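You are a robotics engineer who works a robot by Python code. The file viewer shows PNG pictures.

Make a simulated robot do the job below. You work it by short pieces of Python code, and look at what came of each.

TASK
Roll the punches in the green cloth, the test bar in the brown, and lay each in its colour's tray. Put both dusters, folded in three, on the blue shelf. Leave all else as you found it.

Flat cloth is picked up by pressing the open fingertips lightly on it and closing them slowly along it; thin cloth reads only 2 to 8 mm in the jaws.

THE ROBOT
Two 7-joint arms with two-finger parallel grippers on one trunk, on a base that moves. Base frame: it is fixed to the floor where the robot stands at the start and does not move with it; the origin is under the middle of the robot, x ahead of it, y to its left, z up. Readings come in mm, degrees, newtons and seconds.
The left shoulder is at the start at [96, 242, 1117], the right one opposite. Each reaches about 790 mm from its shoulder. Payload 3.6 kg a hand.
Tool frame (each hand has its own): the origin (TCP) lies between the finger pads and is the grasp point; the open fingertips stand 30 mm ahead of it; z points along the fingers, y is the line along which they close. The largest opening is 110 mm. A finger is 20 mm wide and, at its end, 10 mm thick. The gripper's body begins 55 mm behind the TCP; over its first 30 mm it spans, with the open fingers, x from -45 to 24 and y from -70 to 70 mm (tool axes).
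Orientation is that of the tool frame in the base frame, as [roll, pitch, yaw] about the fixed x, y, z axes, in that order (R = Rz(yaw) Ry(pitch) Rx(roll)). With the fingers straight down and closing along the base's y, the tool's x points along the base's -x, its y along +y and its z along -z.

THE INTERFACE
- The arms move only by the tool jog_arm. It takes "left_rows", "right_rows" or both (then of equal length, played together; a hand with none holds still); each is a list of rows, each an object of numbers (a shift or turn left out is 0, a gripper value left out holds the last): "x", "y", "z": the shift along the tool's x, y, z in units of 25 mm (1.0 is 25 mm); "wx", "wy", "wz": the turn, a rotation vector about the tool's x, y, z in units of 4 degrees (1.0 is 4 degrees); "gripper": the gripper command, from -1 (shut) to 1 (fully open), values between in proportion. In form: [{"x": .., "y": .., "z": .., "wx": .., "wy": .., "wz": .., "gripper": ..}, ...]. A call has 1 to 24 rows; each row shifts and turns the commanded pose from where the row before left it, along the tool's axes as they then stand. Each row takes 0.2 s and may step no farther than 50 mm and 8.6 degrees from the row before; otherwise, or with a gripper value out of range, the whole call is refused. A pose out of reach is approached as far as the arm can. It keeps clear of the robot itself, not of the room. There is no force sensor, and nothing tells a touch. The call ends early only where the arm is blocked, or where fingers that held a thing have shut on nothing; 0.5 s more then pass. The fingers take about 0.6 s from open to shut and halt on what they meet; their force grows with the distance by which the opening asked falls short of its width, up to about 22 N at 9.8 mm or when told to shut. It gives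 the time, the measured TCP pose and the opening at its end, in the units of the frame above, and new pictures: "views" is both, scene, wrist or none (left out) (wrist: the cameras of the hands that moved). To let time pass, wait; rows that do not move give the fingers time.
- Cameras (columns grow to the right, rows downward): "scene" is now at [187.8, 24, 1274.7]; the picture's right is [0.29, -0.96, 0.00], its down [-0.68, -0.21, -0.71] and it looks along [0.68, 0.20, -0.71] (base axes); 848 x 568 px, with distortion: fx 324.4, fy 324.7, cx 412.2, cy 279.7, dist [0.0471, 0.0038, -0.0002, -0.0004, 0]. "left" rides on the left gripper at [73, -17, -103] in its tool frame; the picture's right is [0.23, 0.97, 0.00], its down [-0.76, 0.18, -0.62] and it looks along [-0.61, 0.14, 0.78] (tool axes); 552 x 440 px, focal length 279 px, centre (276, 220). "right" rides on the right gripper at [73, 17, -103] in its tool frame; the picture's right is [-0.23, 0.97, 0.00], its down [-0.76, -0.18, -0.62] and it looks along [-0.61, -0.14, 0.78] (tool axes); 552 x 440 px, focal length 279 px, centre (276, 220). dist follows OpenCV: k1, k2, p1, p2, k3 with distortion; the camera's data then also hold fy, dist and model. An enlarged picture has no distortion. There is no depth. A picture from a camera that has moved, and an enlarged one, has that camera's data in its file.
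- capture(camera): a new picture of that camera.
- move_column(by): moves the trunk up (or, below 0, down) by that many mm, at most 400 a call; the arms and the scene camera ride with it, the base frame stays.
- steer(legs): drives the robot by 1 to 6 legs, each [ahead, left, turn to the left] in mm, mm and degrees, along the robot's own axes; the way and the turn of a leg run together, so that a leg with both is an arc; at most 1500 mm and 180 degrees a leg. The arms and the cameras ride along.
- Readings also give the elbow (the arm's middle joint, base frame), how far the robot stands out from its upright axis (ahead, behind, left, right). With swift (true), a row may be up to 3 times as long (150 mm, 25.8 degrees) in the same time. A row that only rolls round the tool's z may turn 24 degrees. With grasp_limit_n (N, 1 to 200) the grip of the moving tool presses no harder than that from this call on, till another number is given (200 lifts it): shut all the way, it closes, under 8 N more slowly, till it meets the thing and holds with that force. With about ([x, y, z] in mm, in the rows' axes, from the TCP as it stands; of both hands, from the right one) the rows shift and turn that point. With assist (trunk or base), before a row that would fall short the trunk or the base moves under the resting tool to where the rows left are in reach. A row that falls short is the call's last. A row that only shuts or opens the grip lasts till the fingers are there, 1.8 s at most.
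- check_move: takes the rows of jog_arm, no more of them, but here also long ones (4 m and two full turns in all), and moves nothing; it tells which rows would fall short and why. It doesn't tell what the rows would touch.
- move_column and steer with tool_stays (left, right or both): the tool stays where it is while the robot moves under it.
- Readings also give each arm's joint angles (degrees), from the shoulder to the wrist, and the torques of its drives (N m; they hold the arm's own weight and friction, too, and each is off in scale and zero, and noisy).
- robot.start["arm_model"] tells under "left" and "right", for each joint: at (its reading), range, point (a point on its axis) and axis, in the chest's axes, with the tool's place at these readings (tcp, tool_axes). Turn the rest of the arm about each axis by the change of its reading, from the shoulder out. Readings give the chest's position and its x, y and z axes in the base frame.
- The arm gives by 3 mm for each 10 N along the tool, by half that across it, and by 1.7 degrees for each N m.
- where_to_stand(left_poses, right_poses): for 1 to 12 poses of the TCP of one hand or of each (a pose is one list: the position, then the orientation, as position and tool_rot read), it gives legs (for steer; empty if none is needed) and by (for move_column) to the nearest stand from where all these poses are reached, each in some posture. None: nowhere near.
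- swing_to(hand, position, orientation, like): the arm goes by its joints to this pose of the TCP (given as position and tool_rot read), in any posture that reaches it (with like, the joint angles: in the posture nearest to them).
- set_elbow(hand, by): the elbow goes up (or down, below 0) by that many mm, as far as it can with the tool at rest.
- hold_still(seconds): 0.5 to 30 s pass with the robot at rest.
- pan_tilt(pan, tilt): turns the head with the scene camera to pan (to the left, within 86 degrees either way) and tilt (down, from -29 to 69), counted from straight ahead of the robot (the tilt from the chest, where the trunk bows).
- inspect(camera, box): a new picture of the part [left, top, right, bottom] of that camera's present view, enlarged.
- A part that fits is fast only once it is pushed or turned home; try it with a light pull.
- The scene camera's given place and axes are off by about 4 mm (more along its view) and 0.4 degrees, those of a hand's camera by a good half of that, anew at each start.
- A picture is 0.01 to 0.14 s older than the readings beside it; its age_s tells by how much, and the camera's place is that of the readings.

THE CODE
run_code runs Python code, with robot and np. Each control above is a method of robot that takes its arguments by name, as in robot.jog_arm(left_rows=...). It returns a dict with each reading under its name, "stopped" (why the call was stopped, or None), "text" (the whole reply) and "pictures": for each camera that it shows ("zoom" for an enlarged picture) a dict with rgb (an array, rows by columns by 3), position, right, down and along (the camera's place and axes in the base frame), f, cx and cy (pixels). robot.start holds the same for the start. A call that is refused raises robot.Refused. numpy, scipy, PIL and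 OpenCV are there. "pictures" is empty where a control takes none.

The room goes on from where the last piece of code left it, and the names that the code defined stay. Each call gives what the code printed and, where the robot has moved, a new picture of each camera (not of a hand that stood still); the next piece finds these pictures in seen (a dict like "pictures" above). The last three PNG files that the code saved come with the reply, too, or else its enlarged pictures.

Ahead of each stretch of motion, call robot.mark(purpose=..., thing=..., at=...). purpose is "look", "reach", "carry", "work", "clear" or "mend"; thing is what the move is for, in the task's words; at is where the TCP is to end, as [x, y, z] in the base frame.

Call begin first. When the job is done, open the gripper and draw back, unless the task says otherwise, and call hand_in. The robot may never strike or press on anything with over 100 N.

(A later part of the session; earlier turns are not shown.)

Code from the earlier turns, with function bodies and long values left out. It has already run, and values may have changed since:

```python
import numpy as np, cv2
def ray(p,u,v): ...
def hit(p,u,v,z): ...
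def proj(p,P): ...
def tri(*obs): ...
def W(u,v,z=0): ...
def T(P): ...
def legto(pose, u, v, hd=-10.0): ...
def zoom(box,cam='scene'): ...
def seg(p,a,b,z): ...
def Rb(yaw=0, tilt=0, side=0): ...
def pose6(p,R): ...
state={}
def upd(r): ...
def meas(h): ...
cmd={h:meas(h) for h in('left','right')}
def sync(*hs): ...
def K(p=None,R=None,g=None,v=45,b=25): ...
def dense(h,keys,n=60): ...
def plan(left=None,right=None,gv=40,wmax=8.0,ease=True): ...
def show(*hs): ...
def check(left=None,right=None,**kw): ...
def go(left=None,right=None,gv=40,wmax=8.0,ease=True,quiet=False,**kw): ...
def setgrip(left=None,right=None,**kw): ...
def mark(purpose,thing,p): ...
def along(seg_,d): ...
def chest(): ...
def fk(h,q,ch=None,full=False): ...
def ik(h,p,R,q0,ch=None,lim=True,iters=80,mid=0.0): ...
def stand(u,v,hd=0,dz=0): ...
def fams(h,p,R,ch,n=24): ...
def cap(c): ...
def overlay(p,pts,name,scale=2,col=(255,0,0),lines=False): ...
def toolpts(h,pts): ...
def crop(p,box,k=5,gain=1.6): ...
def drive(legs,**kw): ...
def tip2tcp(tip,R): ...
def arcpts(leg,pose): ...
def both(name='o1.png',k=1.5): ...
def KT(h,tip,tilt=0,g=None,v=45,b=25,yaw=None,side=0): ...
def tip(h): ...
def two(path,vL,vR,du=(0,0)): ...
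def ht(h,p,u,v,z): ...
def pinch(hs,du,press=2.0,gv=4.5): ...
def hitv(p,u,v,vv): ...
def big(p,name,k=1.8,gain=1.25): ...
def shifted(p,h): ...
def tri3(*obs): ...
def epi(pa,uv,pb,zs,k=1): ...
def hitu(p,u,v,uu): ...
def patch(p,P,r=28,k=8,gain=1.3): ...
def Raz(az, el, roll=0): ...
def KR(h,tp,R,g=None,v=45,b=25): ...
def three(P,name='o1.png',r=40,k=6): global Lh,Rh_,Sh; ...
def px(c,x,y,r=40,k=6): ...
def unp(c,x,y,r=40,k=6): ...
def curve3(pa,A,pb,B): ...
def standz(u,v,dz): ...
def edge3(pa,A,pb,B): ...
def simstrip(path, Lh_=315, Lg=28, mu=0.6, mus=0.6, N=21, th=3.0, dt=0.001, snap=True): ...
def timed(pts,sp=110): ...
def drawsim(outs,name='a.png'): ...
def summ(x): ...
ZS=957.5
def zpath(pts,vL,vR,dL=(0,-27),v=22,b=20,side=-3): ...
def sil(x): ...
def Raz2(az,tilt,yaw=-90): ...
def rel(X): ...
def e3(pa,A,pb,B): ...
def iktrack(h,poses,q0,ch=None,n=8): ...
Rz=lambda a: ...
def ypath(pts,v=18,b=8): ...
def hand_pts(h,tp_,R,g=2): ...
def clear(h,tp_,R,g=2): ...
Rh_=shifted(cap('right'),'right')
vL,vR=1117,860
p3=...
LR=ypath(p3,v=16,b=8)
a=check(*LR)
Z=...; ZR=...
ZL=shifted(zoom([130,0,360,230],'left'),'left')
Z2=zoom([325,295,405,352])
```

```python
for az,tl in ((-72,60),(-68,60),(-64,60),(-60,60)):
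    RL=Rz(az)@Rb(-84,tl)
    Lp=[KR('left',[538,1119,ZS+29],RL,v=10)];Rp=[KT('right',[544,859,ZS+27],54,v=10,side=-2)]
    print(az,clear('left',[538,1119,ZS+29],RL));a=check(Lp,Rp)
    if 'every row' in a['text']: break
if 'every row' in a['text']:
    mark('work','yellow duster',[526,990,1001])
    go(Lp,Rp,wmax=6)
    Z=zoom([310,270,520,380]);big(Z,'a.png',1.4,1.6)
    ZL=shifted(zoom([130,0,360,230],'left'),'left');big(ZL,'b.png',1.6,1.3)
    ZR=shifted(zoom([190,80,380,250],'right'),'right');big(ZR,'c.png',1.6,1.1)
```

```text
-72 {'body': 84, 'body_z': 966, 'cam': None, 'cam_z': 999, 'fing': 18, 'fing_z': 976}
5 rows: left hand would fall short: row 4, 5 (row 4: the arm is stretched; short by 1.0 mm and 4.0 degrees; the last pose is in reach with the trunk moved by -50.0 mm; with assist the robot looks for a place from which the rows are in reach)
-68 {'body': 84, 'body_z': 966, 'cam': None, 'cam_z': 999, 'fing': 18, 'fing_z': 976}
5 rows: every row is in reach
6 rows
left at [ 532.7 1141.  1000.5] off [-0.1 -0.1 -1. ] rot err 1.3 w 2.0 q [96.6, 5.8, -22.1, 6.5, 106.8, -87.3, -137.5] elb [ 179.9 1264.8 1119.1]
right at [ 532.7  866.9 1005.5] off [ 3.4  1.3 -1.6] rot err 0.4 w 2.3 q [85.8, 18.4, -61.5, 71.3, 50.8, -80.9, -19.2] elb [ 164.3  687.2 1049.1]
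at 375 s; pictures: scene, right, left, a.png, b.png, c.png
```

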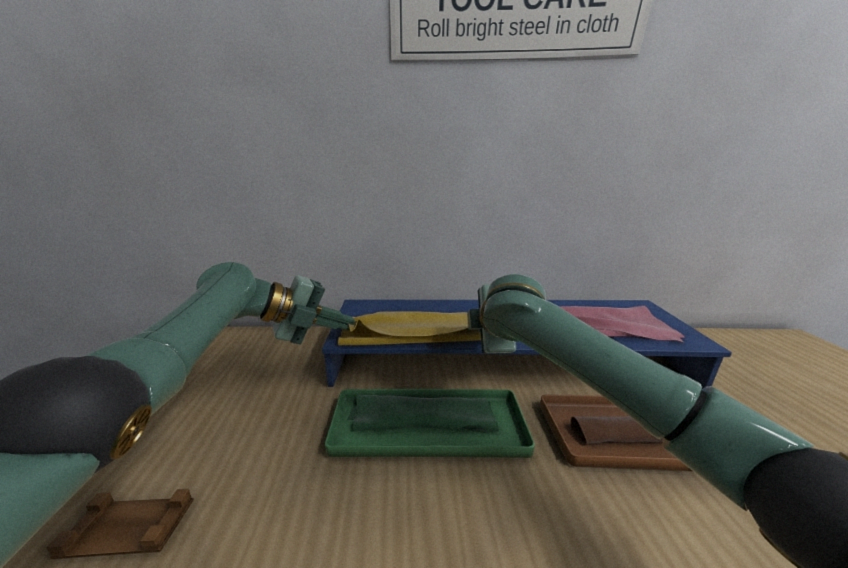

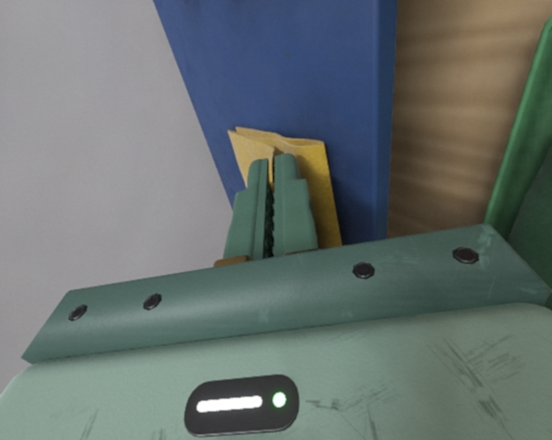

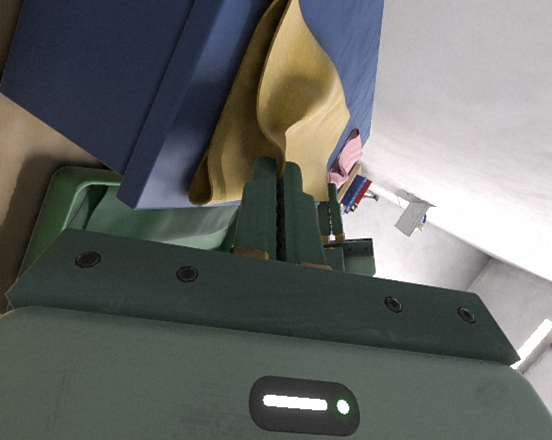

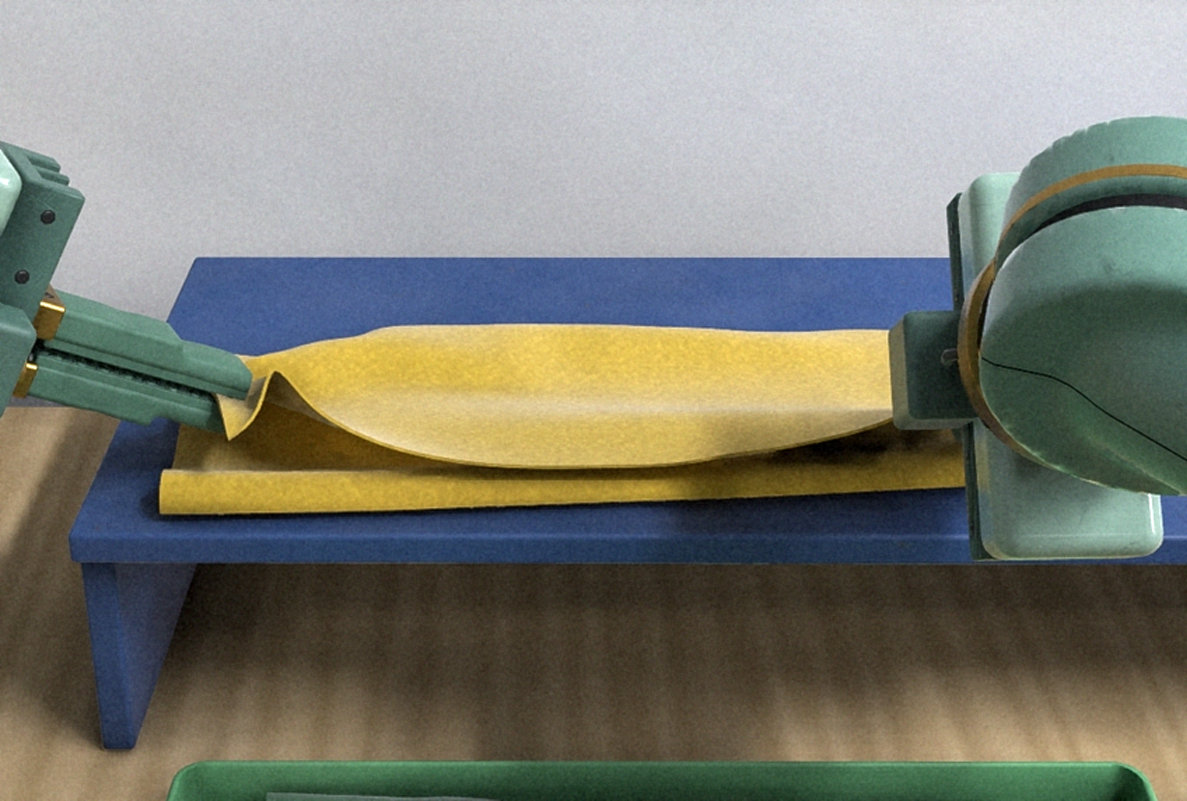

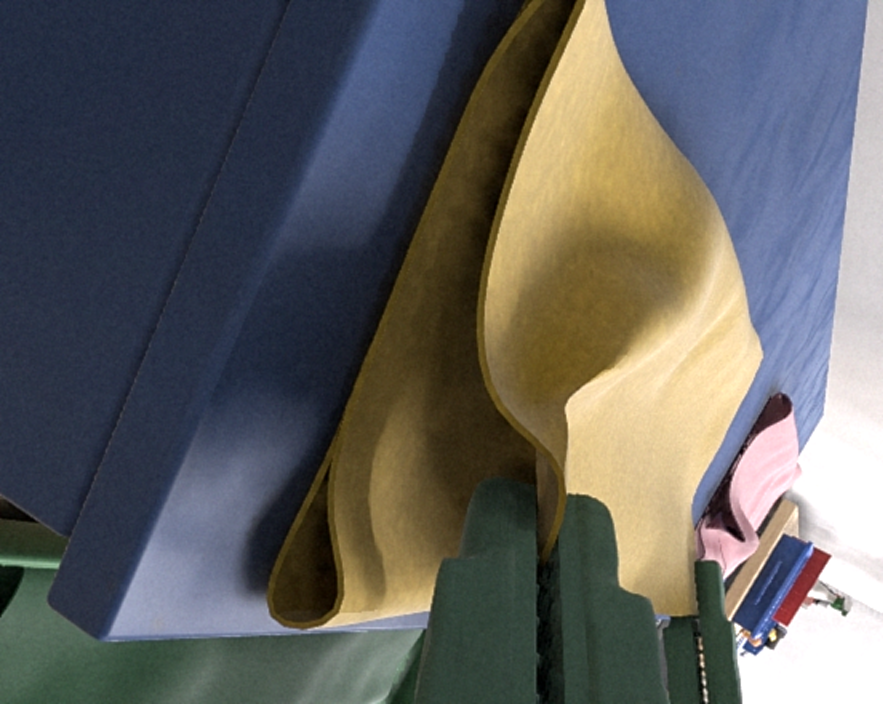

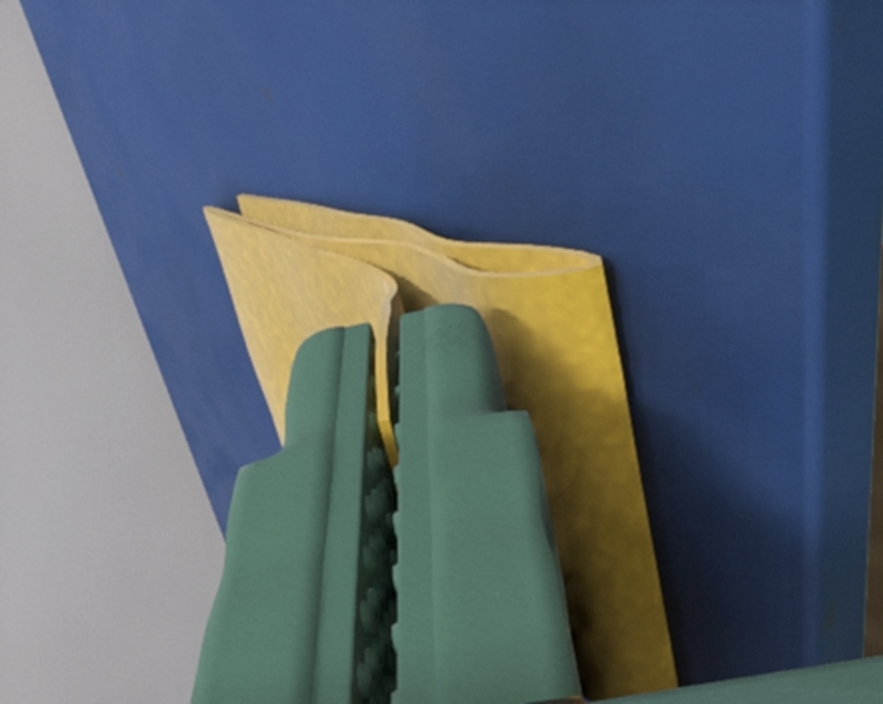

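```python
pl,Rl=cmd['left'];pr,Rr_=cmd['right']
Lp=[K(pl+[-2,3,6],None,22,v=8,b=0),K(pl+[-18,42,26],None,26,v=22,b=15),KR('left',[455,1215,ZS+140],Rz(-40)@Rb(-88,52),g=34,v=38)]
Rp=[K(pr+[-2,0,7],None,20,v=8,b=0),K(pr+[-36,-4,30],None,24,v=22,b=15),KT('right',[450,835,ZS+140],48,g=34,v=38)]
a=check(Lp,Rp,gv=22)
if 'every row' in a['text']:
    mark('clear','yellow duster',[435,1025,1118])
    go(Lp,Rp,gv=22)
    Z=zoom([310,270,520,380]);big(Z,'a.png',1.4,1.6)
```

```text
8 rows: every row is in reach
8 rows
left at [ 439.6 1227.1 1114.2] off [-1.8 -1.1 -1.8] rot err 1.5 w 33.0 q [80.4, 36.2, -31.2, 87.5, 98.8, -96.1, -63.7] elb [ 118.9 1416.2 1048.9]
right at [ 440.1  841.7 1120.4] off [ 2.9  0.7 -2.2] rot err 0.4 w 32.3 q [93.0, 26.9, -53.0, 93.2, 79.5, -114.6, -3.7] elb [ 156.3  640.1 1094. ]
at 377 s; pictures: scene, right, left, a.png
```

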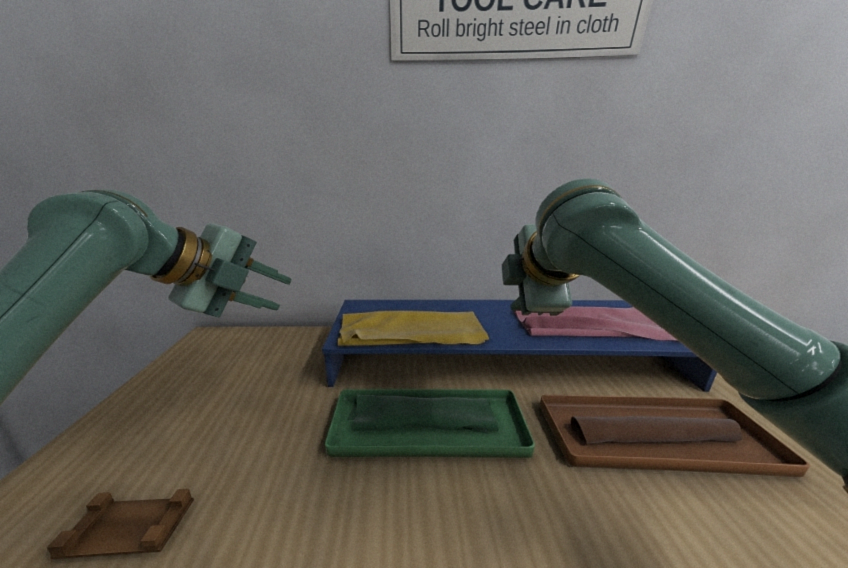

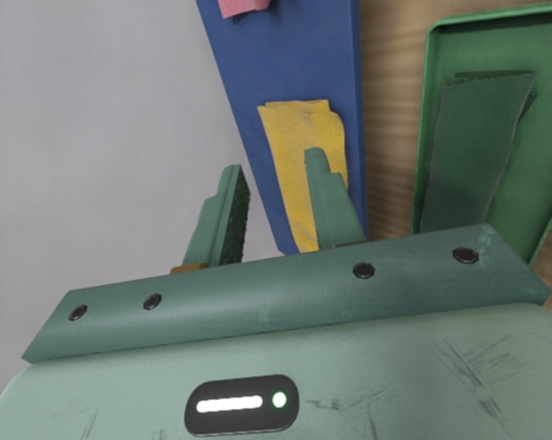

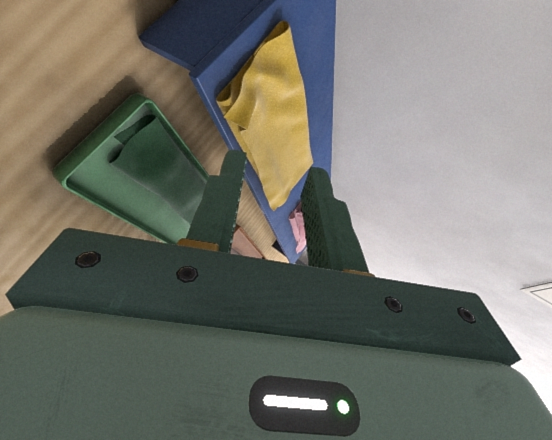

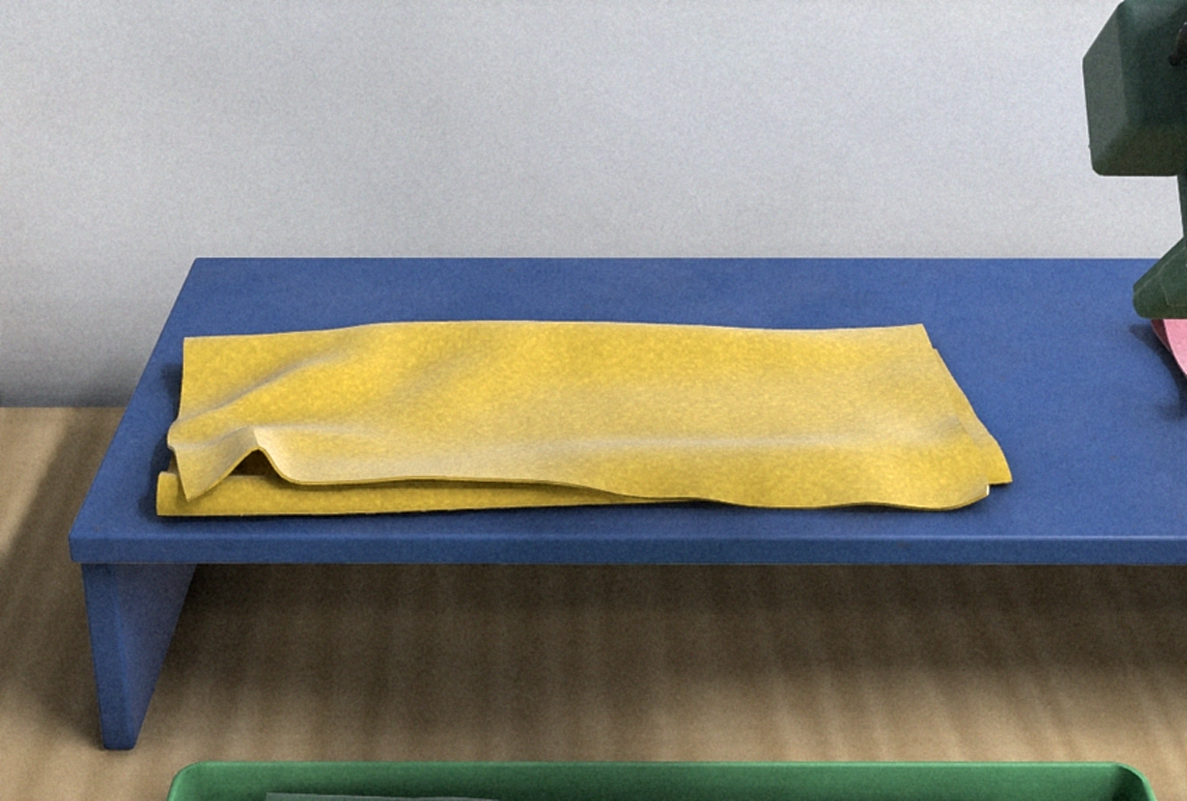

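```python
k=1.4
print('yellow',[T(hit(Z,x/k,y/k,z)) for x,y,z in ((157,515,961),(188,498,970),(184,338,972),(430,321,974),(922,324,968),(1011,482,961),(960,508,961),(750,506,961))])
ZL=shifted(zoom([200,10,330,130],'left'),'left');big(ZL,'a.png',1.8,1.2)
ZR=shifted(zoom([205,0,345,130],'right'),'right');big(ZR,'b.png',1.8,1.1)
ZP=zoom([500,285,700,365]);big(ZP,'c.png',1.6,1.6)
```

```text
yellow [array([ 509.4, 1146.9,  961. ]), array([ 506., 1135.,  970.]), array([ 616.2, 1158.2,  972. ]), array([ 626.9, 1062.3,  974. ]), array([636.1, 864.7, 968. ]), array([530.5, 851.1, 961. ]), array([514.1, 872.1, 961. ]), array([515.2, 944.2, 961. ])]
at 377 s; pictures: a.png, b.png, c.png
```

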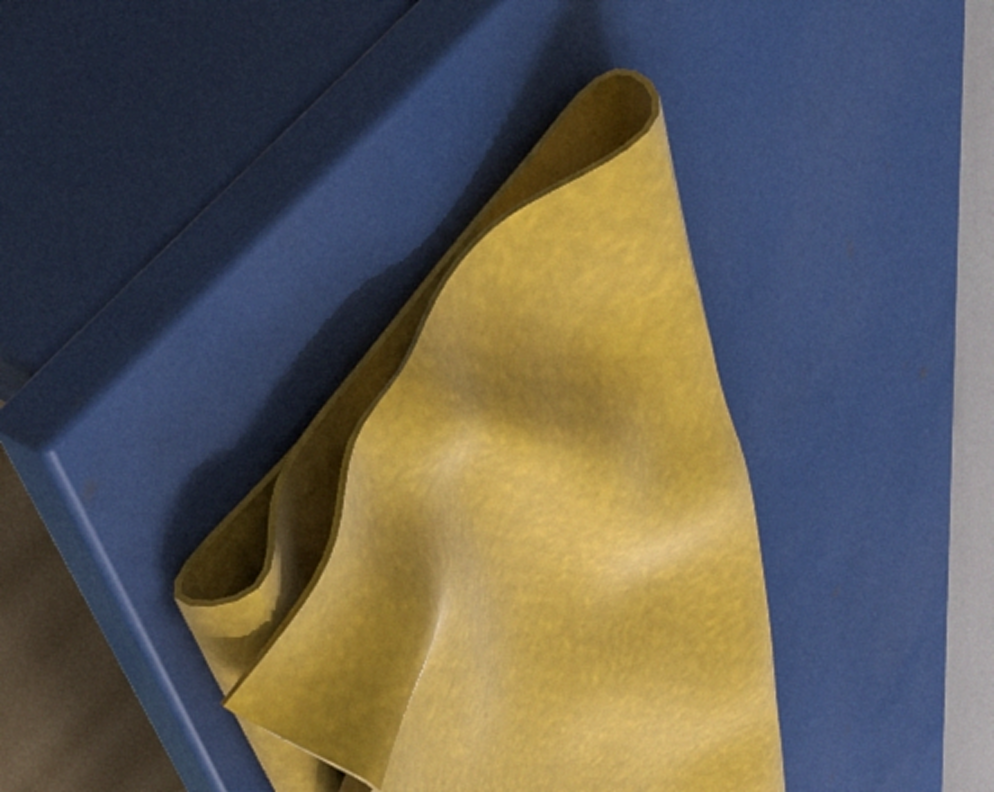

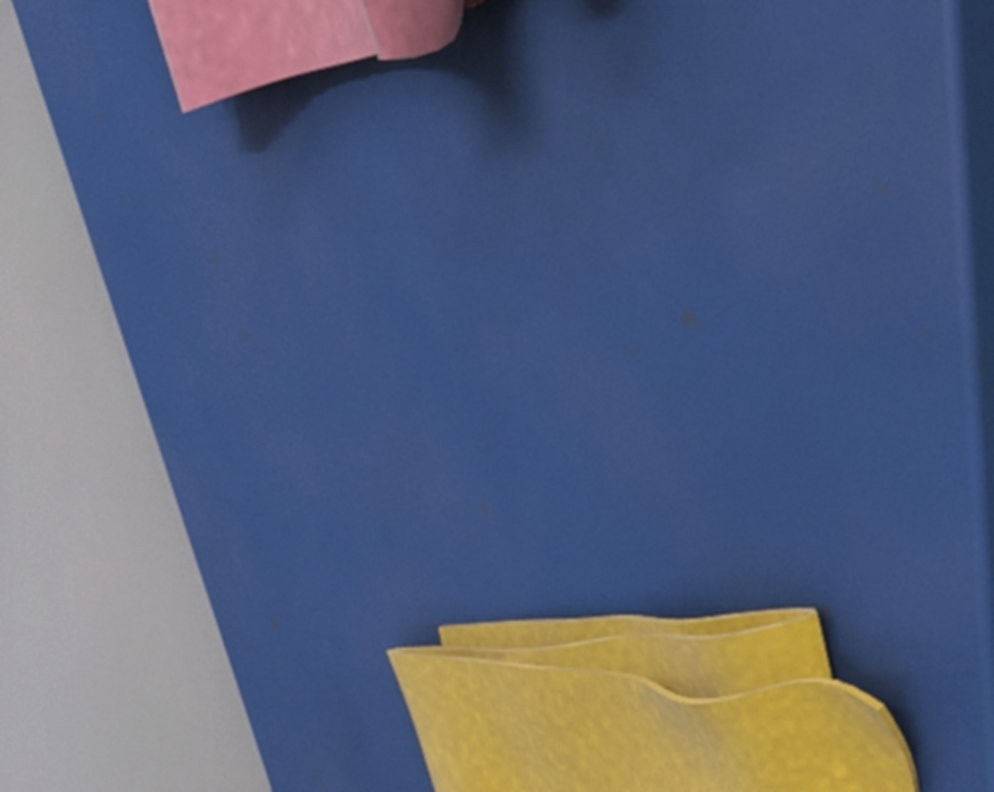

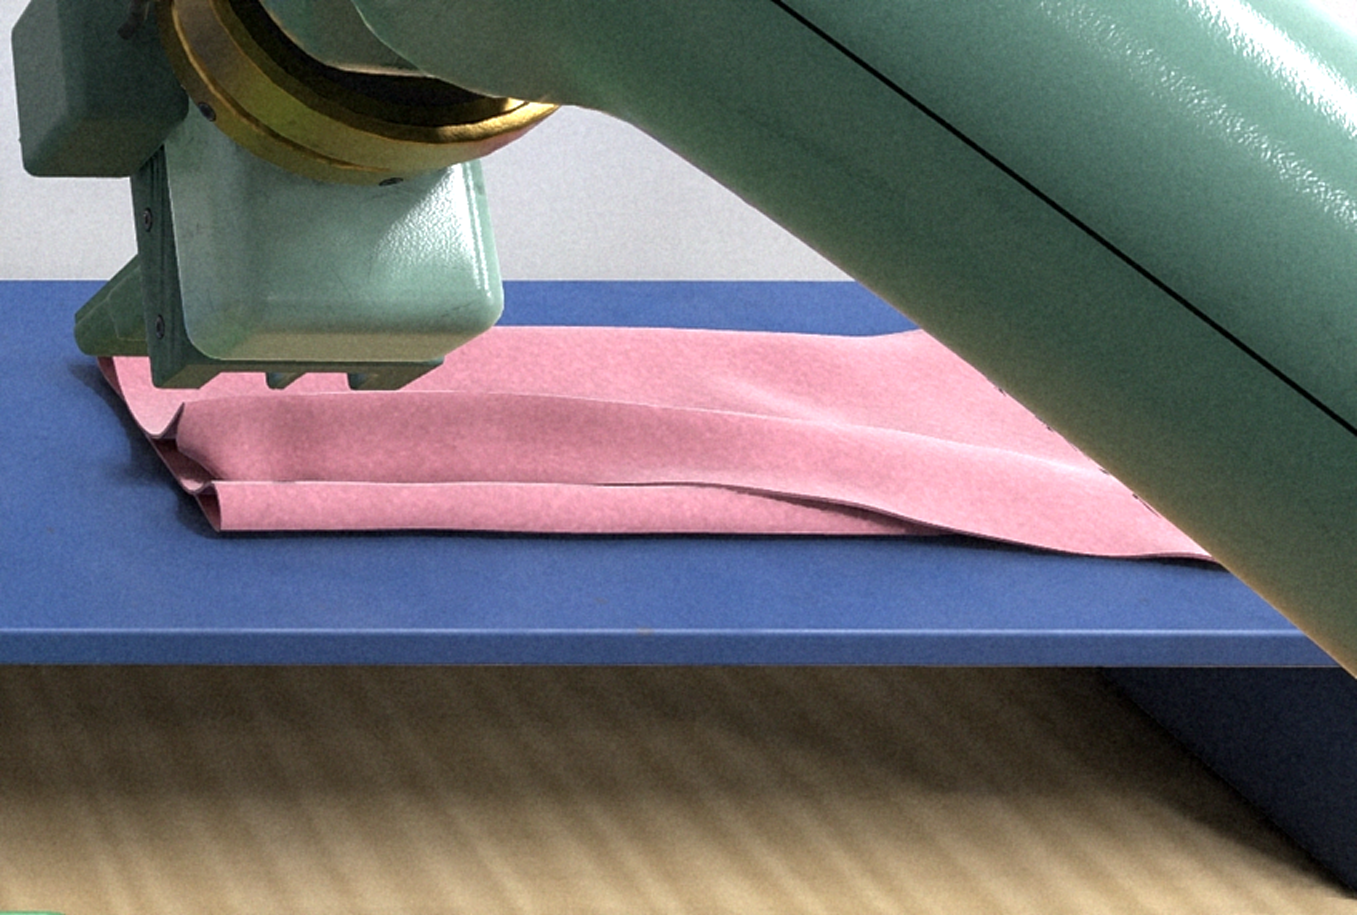

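```python
for (bv,hd) in ((900,40),(880,45),(860,45),(830,50)):
    ch=stand(-228,bv,hd,3);print(bv,hd,ch[0])
    q=iktrack('right',[([585,705,1040],Rb(89,10)),([585,705,978],Rb(89,3)),([560,705,996],Rb(89,-10))],[70,40,-50,70,80,-110,30],ch,n=4)
k=1.6
for z in (983,987): print([T(hit(ZP,x/k,y/k,z)) for x,y in ((182,403),(260,394),(370,391),(480,393),(640,404),(800,421))])
print([T(hit(ZP,x/k,y/k,972.5)) for x,y in ((215,482),(400,482),(700,485))],[T(hit(ZP,x/k,y/k,961)) for x,y in ((220,528),(700,532))],T(hit(ZP,500/k,630/k,957.5)))
```

```text
900 40 [-169.   949.5 1124.3]
[585, 705, 1040] [ 106.   64.  -56.   45.  111. -136.  -24.] err 0.0 worst 0.0 elb [ 294.  669. 1146.]
[585, 705, 978] [  99.   59.  -51.   34.  106. -132.  -32.] err 0.0 worst 0.0 elb [ 303.  694. 1130.]
[560, 705, 996] [ 106.   48.  -13.   16.   73. -152.  -31.] err 25.6 worst 25.6 elb [ 309.  736. 1162.]
880 45 [-173.6  934.4 1124.3]
[585, 705, 1040] [ 104.   72.  -56.   51.  115. -138.  -20.] err 0.0 worst 0.0 elb [ 299.  656. 1140.]
[585, 705, 978] [  98.   69.  -57.   42.  114. -132.  -27.] err 0.0 worst 0.0 elb [ 306.  672. 1126.]
[560, 705, 996] [ 111.   54.  -43.   11.   98. -150.  -30.] err 5.2 worst 5.2 elb [ 318.  743. 1171.]
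860 45 [-173.6  914.4 1124.3]
[585, 705, 1040] [ 105.   71.  -58.   52.  116. -137.  -17.] err 0.0 worst 0.0 elb [ 302.  643. 1141.]
[585, 705, 978] [  98.   68.  -58.   43.  115. -132.  -24.] err 0.0 worst 0.0 elb [ 309.  659. 1126.]
[560, 705, 996] [ 111.   53.  -47.   11.  103. -150.  -28.] err 3.4 worst 3.4 elb [ 319.  733. 1171.]
830 50 [-178.5  889.  1124.3]
[585, 705, 1040] [ 102.   77.  -56.   56.  119. -139.  -13.] err 0.0 worst 0.0 elb [ 308.  629. 1136.]
[585, 705, 978] [  96.   75.  -59.   49.  119. -132.  -20.] err 0.0 worst 0.0 elb [ 313.  640. 1124.]
[560, 705, 996] [ 111.   65.  -70.   26.  133. -154.  -14.] err 0.0 worst 0.0 elb [ 326.  693. 1154.]
[array([582.1, 764.4, 983. ]), array([587.7, 739.2, 983. ]), array([589.7, 705.5, 983. ]), array([588.5, 673. , 983. ]), array([581.7, 628.4, 983. ]), array([571.5, 586.7, 983. ])]
[array([574.8, 767.3, 987. ]), array([580.3, 742.4, 987. ]), array([582.2, 709.1, 987. ]), array([581.1, 677. , 987. ]), array([574.4, 633. , 987. ]), array([564.3, 591.7, 987. ])]
[array([554.2, 762.5, 972.5]), array([554.3, 709.2, 972.5]), array([552.7, 623.7, 972.5])] [array([547.9, 761.6, 961. ]), array([546. , 624.7, 961. ])] [502.1 701.1 957.5]
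at 377 s; pictures: none, as the robot has not moved
```

```python
mark('mend','pink duster',[585,705,1055])
drive([legto(state['robot x, y, heading'],-232,845,38)],tool_stays='right')
show('right');print(tip('right'),chest()[0])
r=upd(robot.pan_tilt(pan=-60,tilt=22))
Rp=[KT('right',[555,735,1065],18,g=26,v=38,b=30),KT('right',[584,706,1022],3,g=24,v=25)]
a=check(None,Rp)
```

```text
robot [-227.6  851.6] hd 49.4 None 384.9
right at [ 440.3  858.7 1120.8] off [0. 0. 0.] rot err 0.0 w 32.3 q [88.6, 88.1, -49.2, 126.7, 104.4, -131.2, 31.9] elb [ 275.6  590.1 1132.9]
[ 453.1  853.4 1095.8] [-179.8  907.9 1125.4]
9 rows: every row is in reach
at 387 s; pictures: scene, right, left
```

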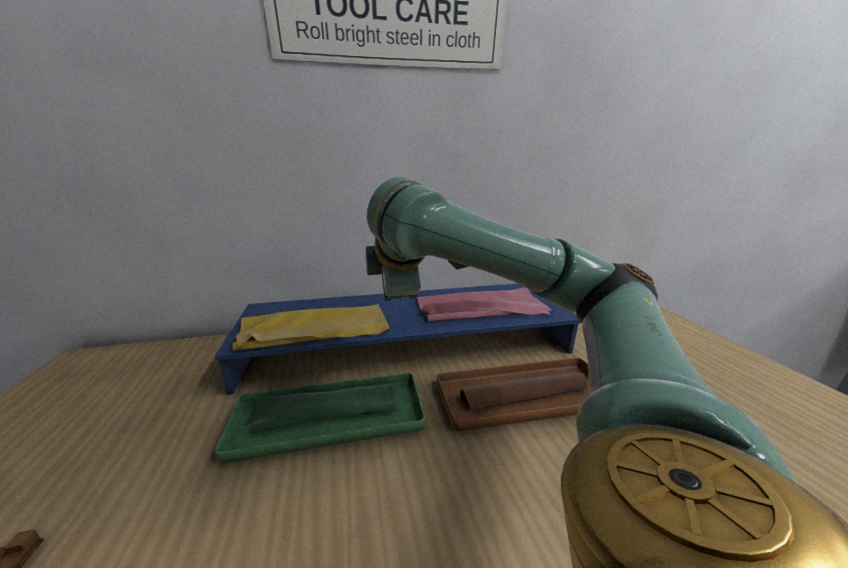

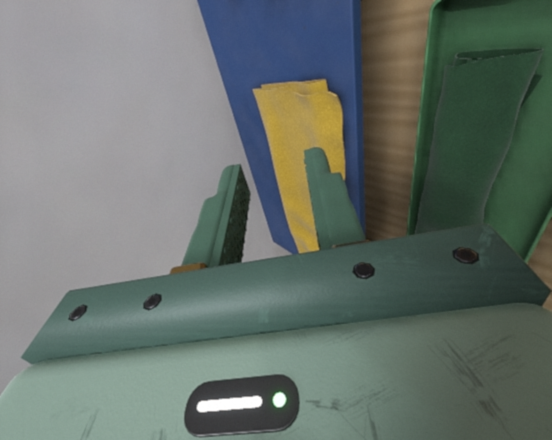

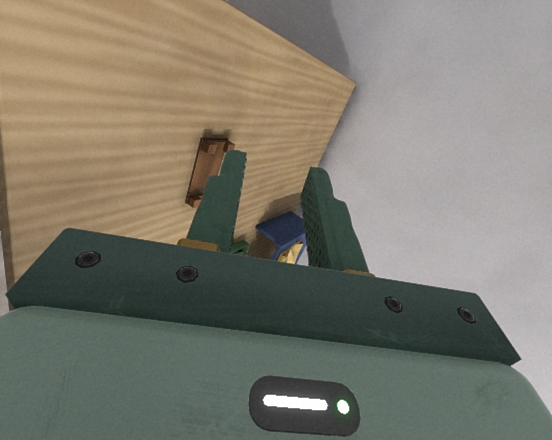

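```python
ZPa=zoom([400,275,570,335])
go(None,Rp)
Z=zoom([405,255,525,335]);big(Z,'a.png',1.6,1.6)
ZR=shifted(zoom([180,20,390,240],'right'),'right');big(ZR,'b.png',2,1.1)
```

```text
9 rows
right at [ 592.6  712.4 1056. ] off [ 0.7  0.4 -1. ] rot err 0.2 w 23.3 q [98.1, 69.6, -42.8, 41.9, 114.1, -148.9, -15.9] elb [ 316.2  677.6 1134. ]
at 389 s; pictures: scene, right, a.png, b.png
```

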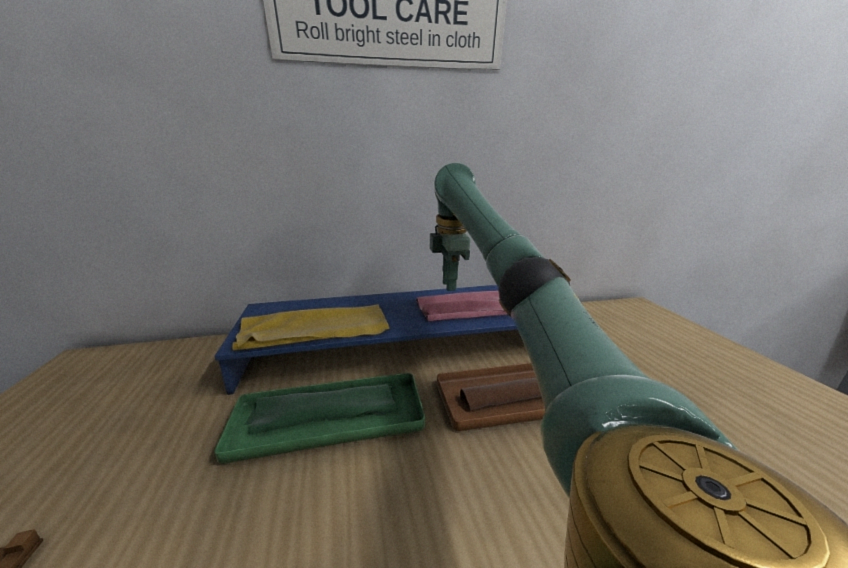

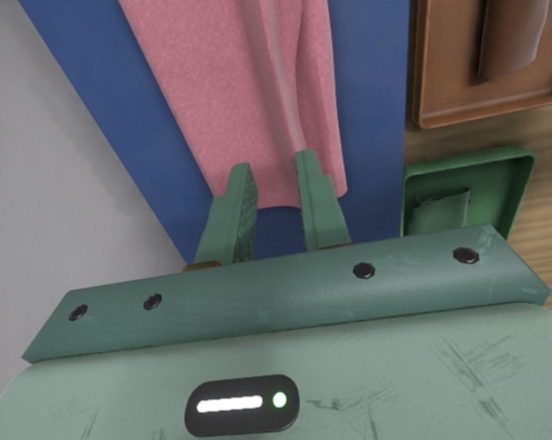

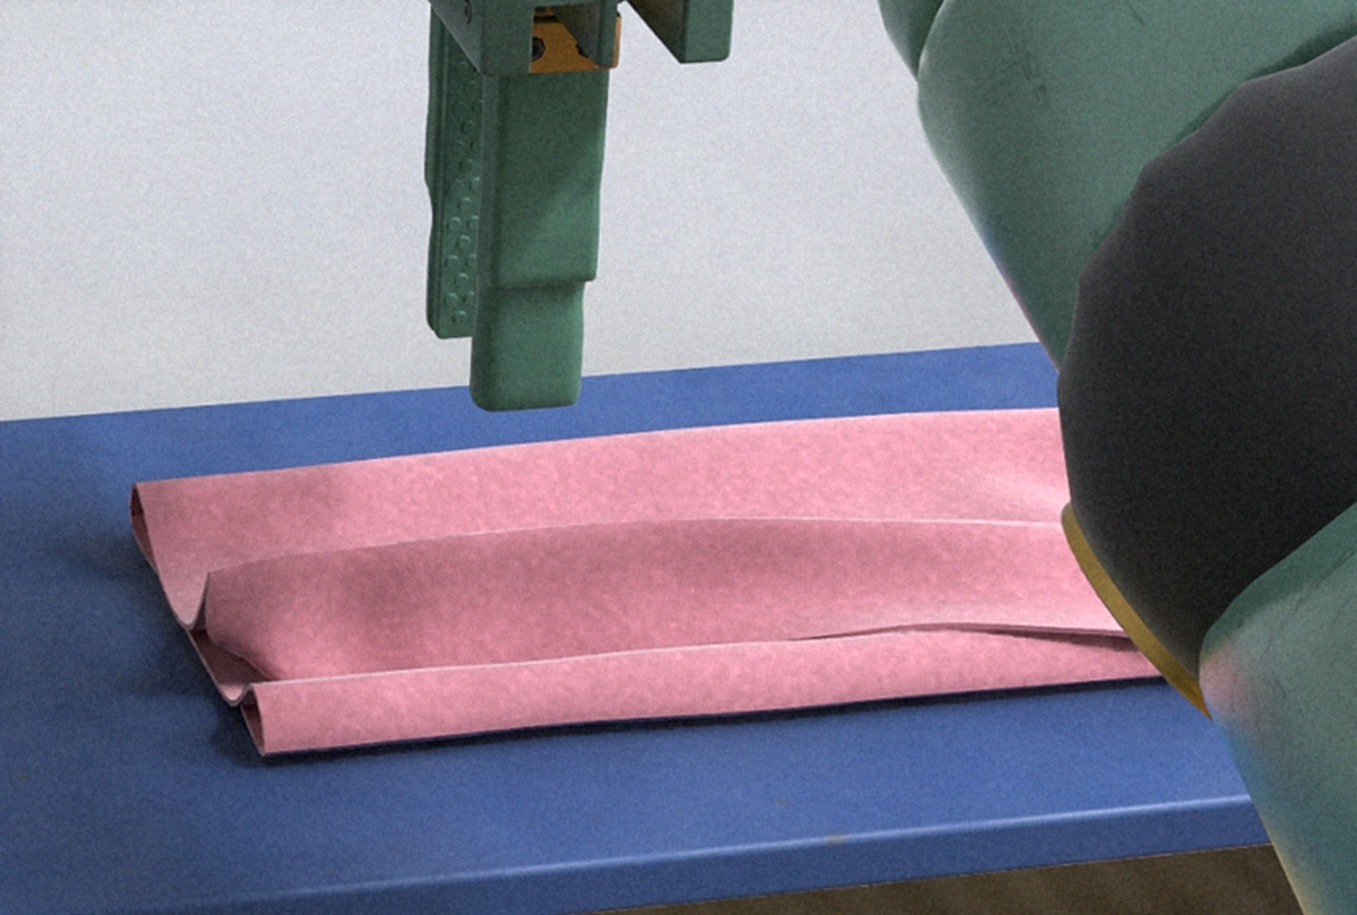

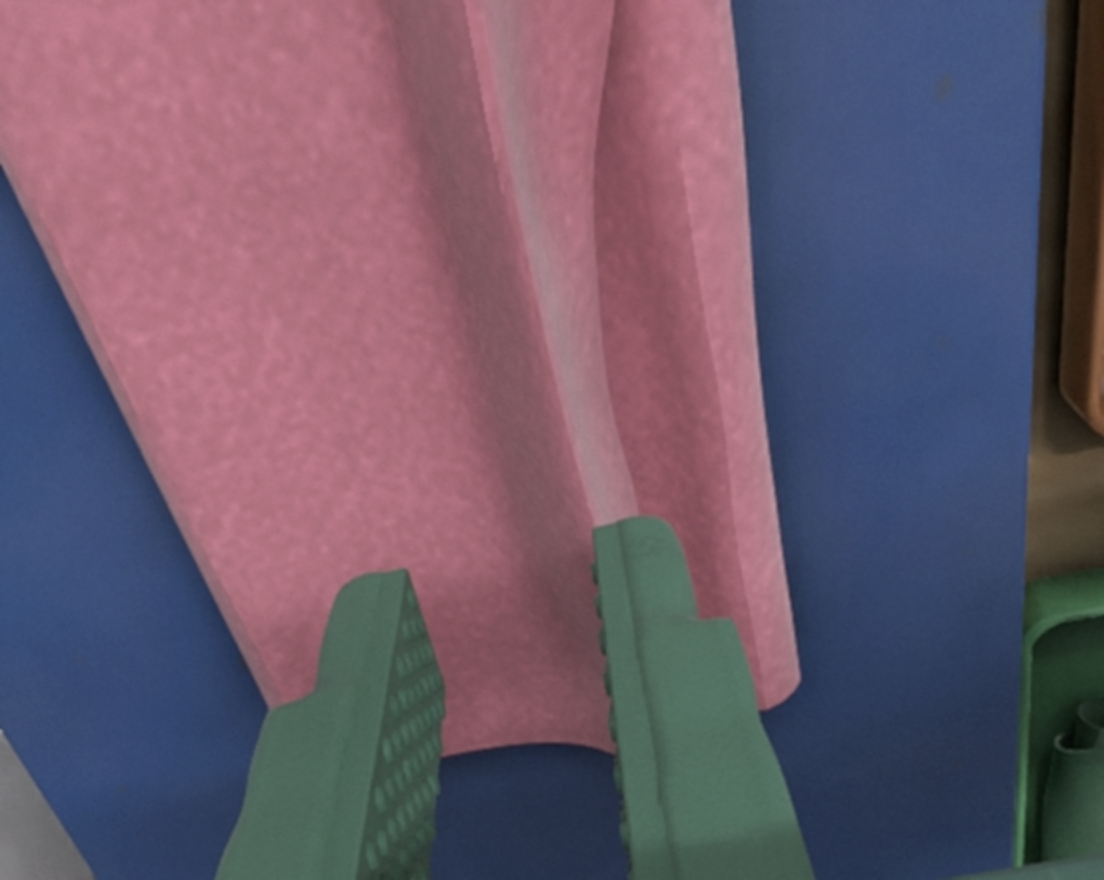

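```python
p,R=meas('right');tp=tip('right');k=1.6
def rel(X): return np.round(np.array(X)-tp,1)
print('tips',tp)
print('far pad corner seen',tri3((Z,437/k,337/k),(ZR,444/2,690/2)),'expected',tp-11.7*R[:,1]-10*R[:,0])
print('near finger outer right corner',tri3((Z,578/k,400/k),(ZR,670/2,522/2)),'expected',tp+21*R[:,1]+10*R[:,0])
print('ridge');e3(ZR,np.array([(468,0),(500,170),(540,320),(570,430),(592,520)])/2,Z,np.array([(208,573),(280,556),(400,543),(550,526),(700,518),(850,519),(1060,525)])/k)
print('loop top');e3(ZR,np.array([(685,160),(705,330),(730,500),(752,650)])/2,Z,np.array([(255,685),(450,668),(620,652),(790,640)])/k)
print('near crease',[T(hit(ZR,x/2,y/2,963)) for x,y in ((733,50),(765,400),(799,670))],'shelf front',T(hit(ZR,1030/2,300/2,957.5)),T(hit(Z,700/k,848/k,957.5)))
print('edge',[T(hit(ZR,x/2,y/2,967)) for x,y in ((614,0),(596,150),(600,320),(612,420),(636,505))],'far',[T(hit(ZR,x/2,y/2,972)) for x,y in ((10,180),(140,450),(270,700))])
```

```text
tips [ 584.8  706.4 1021. ]
far pad corner seen (array([ 598.4,  715.3, 1022.4]), array([0.9, 0.9])) expected [ 596.6  716.2 1021.7]
near finger outer right corner (array([ 563.3,  696.9, 1022.5]), array([0.6, 0.6])) expected [ 563.6  696.8 1019.9]
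ridge
[234.   0.] [577.  640.8 985.6] [0. 0.] tool [ -7.8 -65.6 -35.4]
[250.  85.] [577.7 659.2 987.1] [0.1 0.1] tool [ -7.1 -47.1 -34. ]
[270. 160.] [576.8 678.4 988.5] [0. 0.] tool [ -8.  -28.  -32.6]
[285. 215.] [576.  694.4 989.4] [0. 0.] tool [ -8.8 -12.  -31.7]
[296. 260.] [575.7 709.2 989.3] [0. 0.] tool [ -9.1   2.8 -31.8]
loop top
[342.5  80. ] [553.5 666.7 971.2] [0. 0.] tool [-31.3 -39.7 -49.8]
[352.5 165. ] [554.  690.3 971.4] [0. 0.] tool [-30.7 -16.1 -49.6]
[365. 250.] [553.8 718.9 971.4] [0. 0.] tool [-30.9  12.5 -49.6]
[376. 325.] [553.7 749.3 971.5] [0.1 0.1] tool [-31.1  42.9 -49.6]
near crease [array([544.6, 656.2, 963. ]), array([545.6, 706.4, 963. ]), array([545. , 761.2, 963. ])] shelf front [502.2 701.9 957.5] [501.4 690.  957.5]
edge [array([559.7, 646.3, 967. ]), array([565.6, 663.1, 967. ]), array([569.8, 686.4, 967. ]), array([571. , 702.5, 967. ]), array([569.8, 718.3, 967. ])] far [array([649.9, 645.8, 972. ]), array([649.5, 687.7, 972. ]), array([647.2, 740.4, 972. ])]
at 389 s; pictures: none, as the robot has not moved
```

```python
mark('mend','pink duster',[577,706,1010])
path=[KT('right',[577,706,1000],1,g=24,v=16,b=5),KT('right',[577,706,980.5],0,g=24,v=10)]
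a=check(None,path+[KT('right',[553,706,ZS+36],-7,g=24,v=10)])
if 'every row' in a['text']:
    go(None,path)
    go(None,[K(None,None,0)],gv=8,ease=False)
    Z=zoom([405,255,525,335]);big(Z,'a.png',1.4,1.6)
    ZR=shifted(zoom([180,20,390,240],'right'),'right');big(ZR,'b.png',1.6,1.1)
```

```text
6 rows: every row is in reach
5 rows
right at [ 587.4  713.  1014.7] off [ 0.9  1.  -0.8] rot err 0.2 w 23.3 q [89.6, 71.4, -42.5, 43.8, 116.1, -143.1, -18.2] elb [ 313.8  667.7 1117. ]
3 rows
right at [ 587.4  712.9 1014.7] off [ 0.9  0.9 -0.8] rot err 0.3 w 2.5 q [89.7, 71.3, -42.5, 43.6, 116.0, -143.3, -18.2] elb [ 313.4  668.8 1117.1]
at 397 s; pictures: scene, right, a.png, b.png
```

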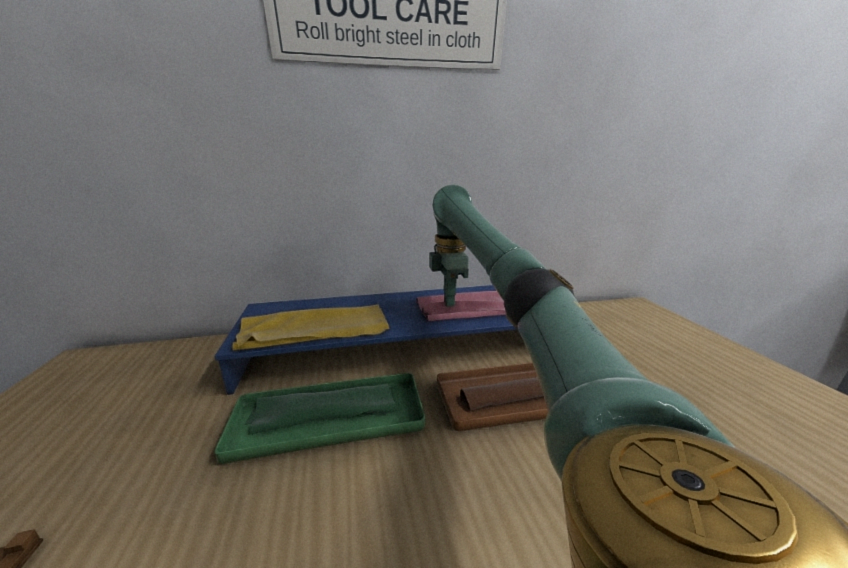

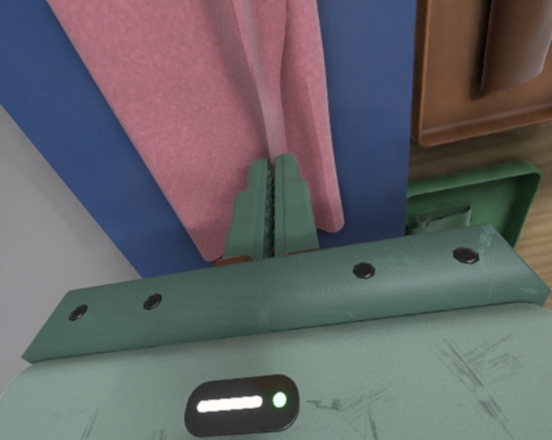

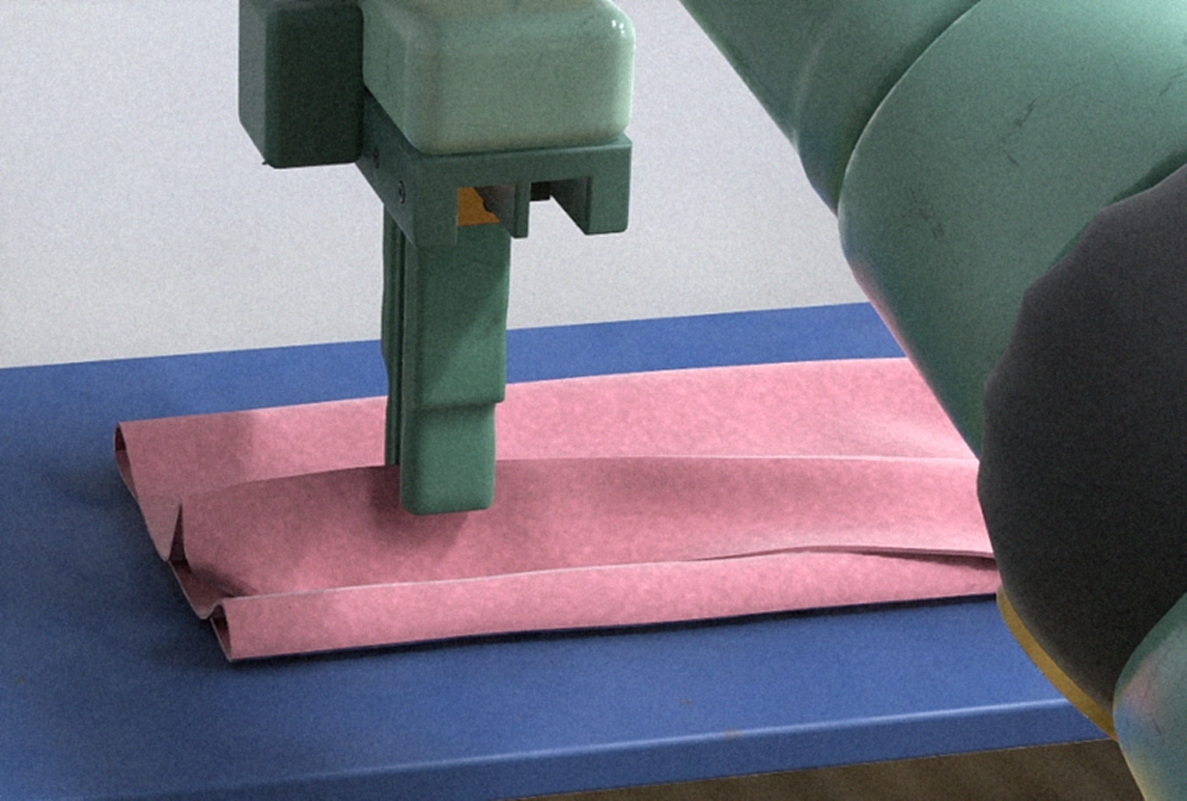

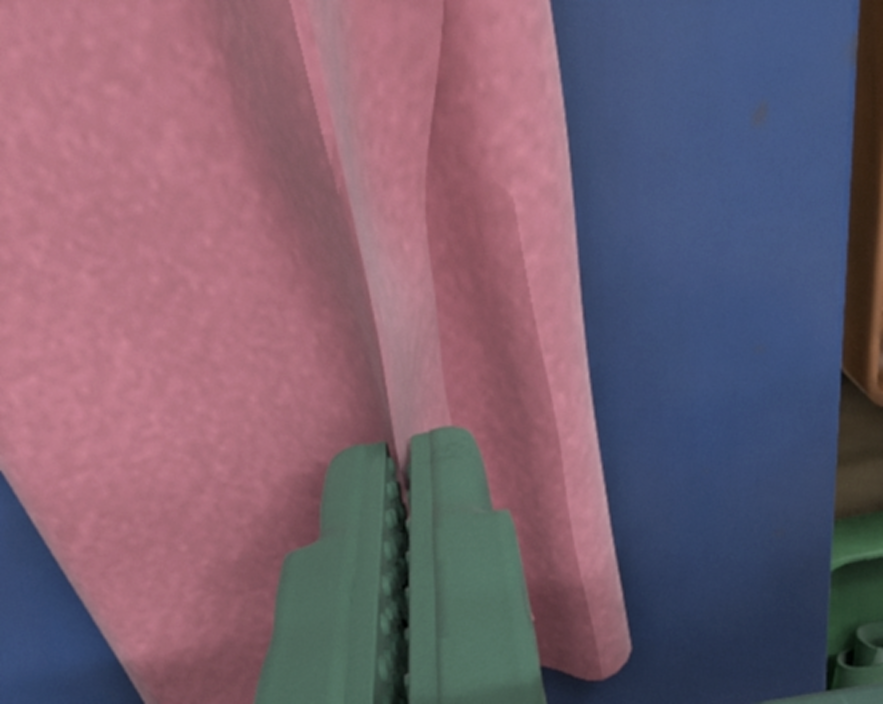

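```python
path=[KT('right',[575,706,ZS+35],-2,v=7,b=5),KT('right',[558,706,ZS+35],-8,v=7)]
a=check(None,path)
if 'every row' in a['text']:
    mark('mend','pink duster',[562,706,1022])
    go(None,path)
    Z=zoom([405,255,525,335]);big(Z,'a.png',1.4,1.6)
    ZR=shifted(zoom([180,20,390,240],'right'),'right');big(ZR,'b.png',1.6,1.1)
```

```text
5 rows: every row is in reach
5 rows
right at [ 572.1  712.3 1026.9] off [ 0.4  0.3 -0.3] rot err 0.2 w 2.5 q [102.3, 67.4, -54.7, 32.5, 128.5, -157.5, -10.8] elb [ 319.7  691.3 1139. ]
at 398 s; pictures: scene, right, a.png, b.png
```

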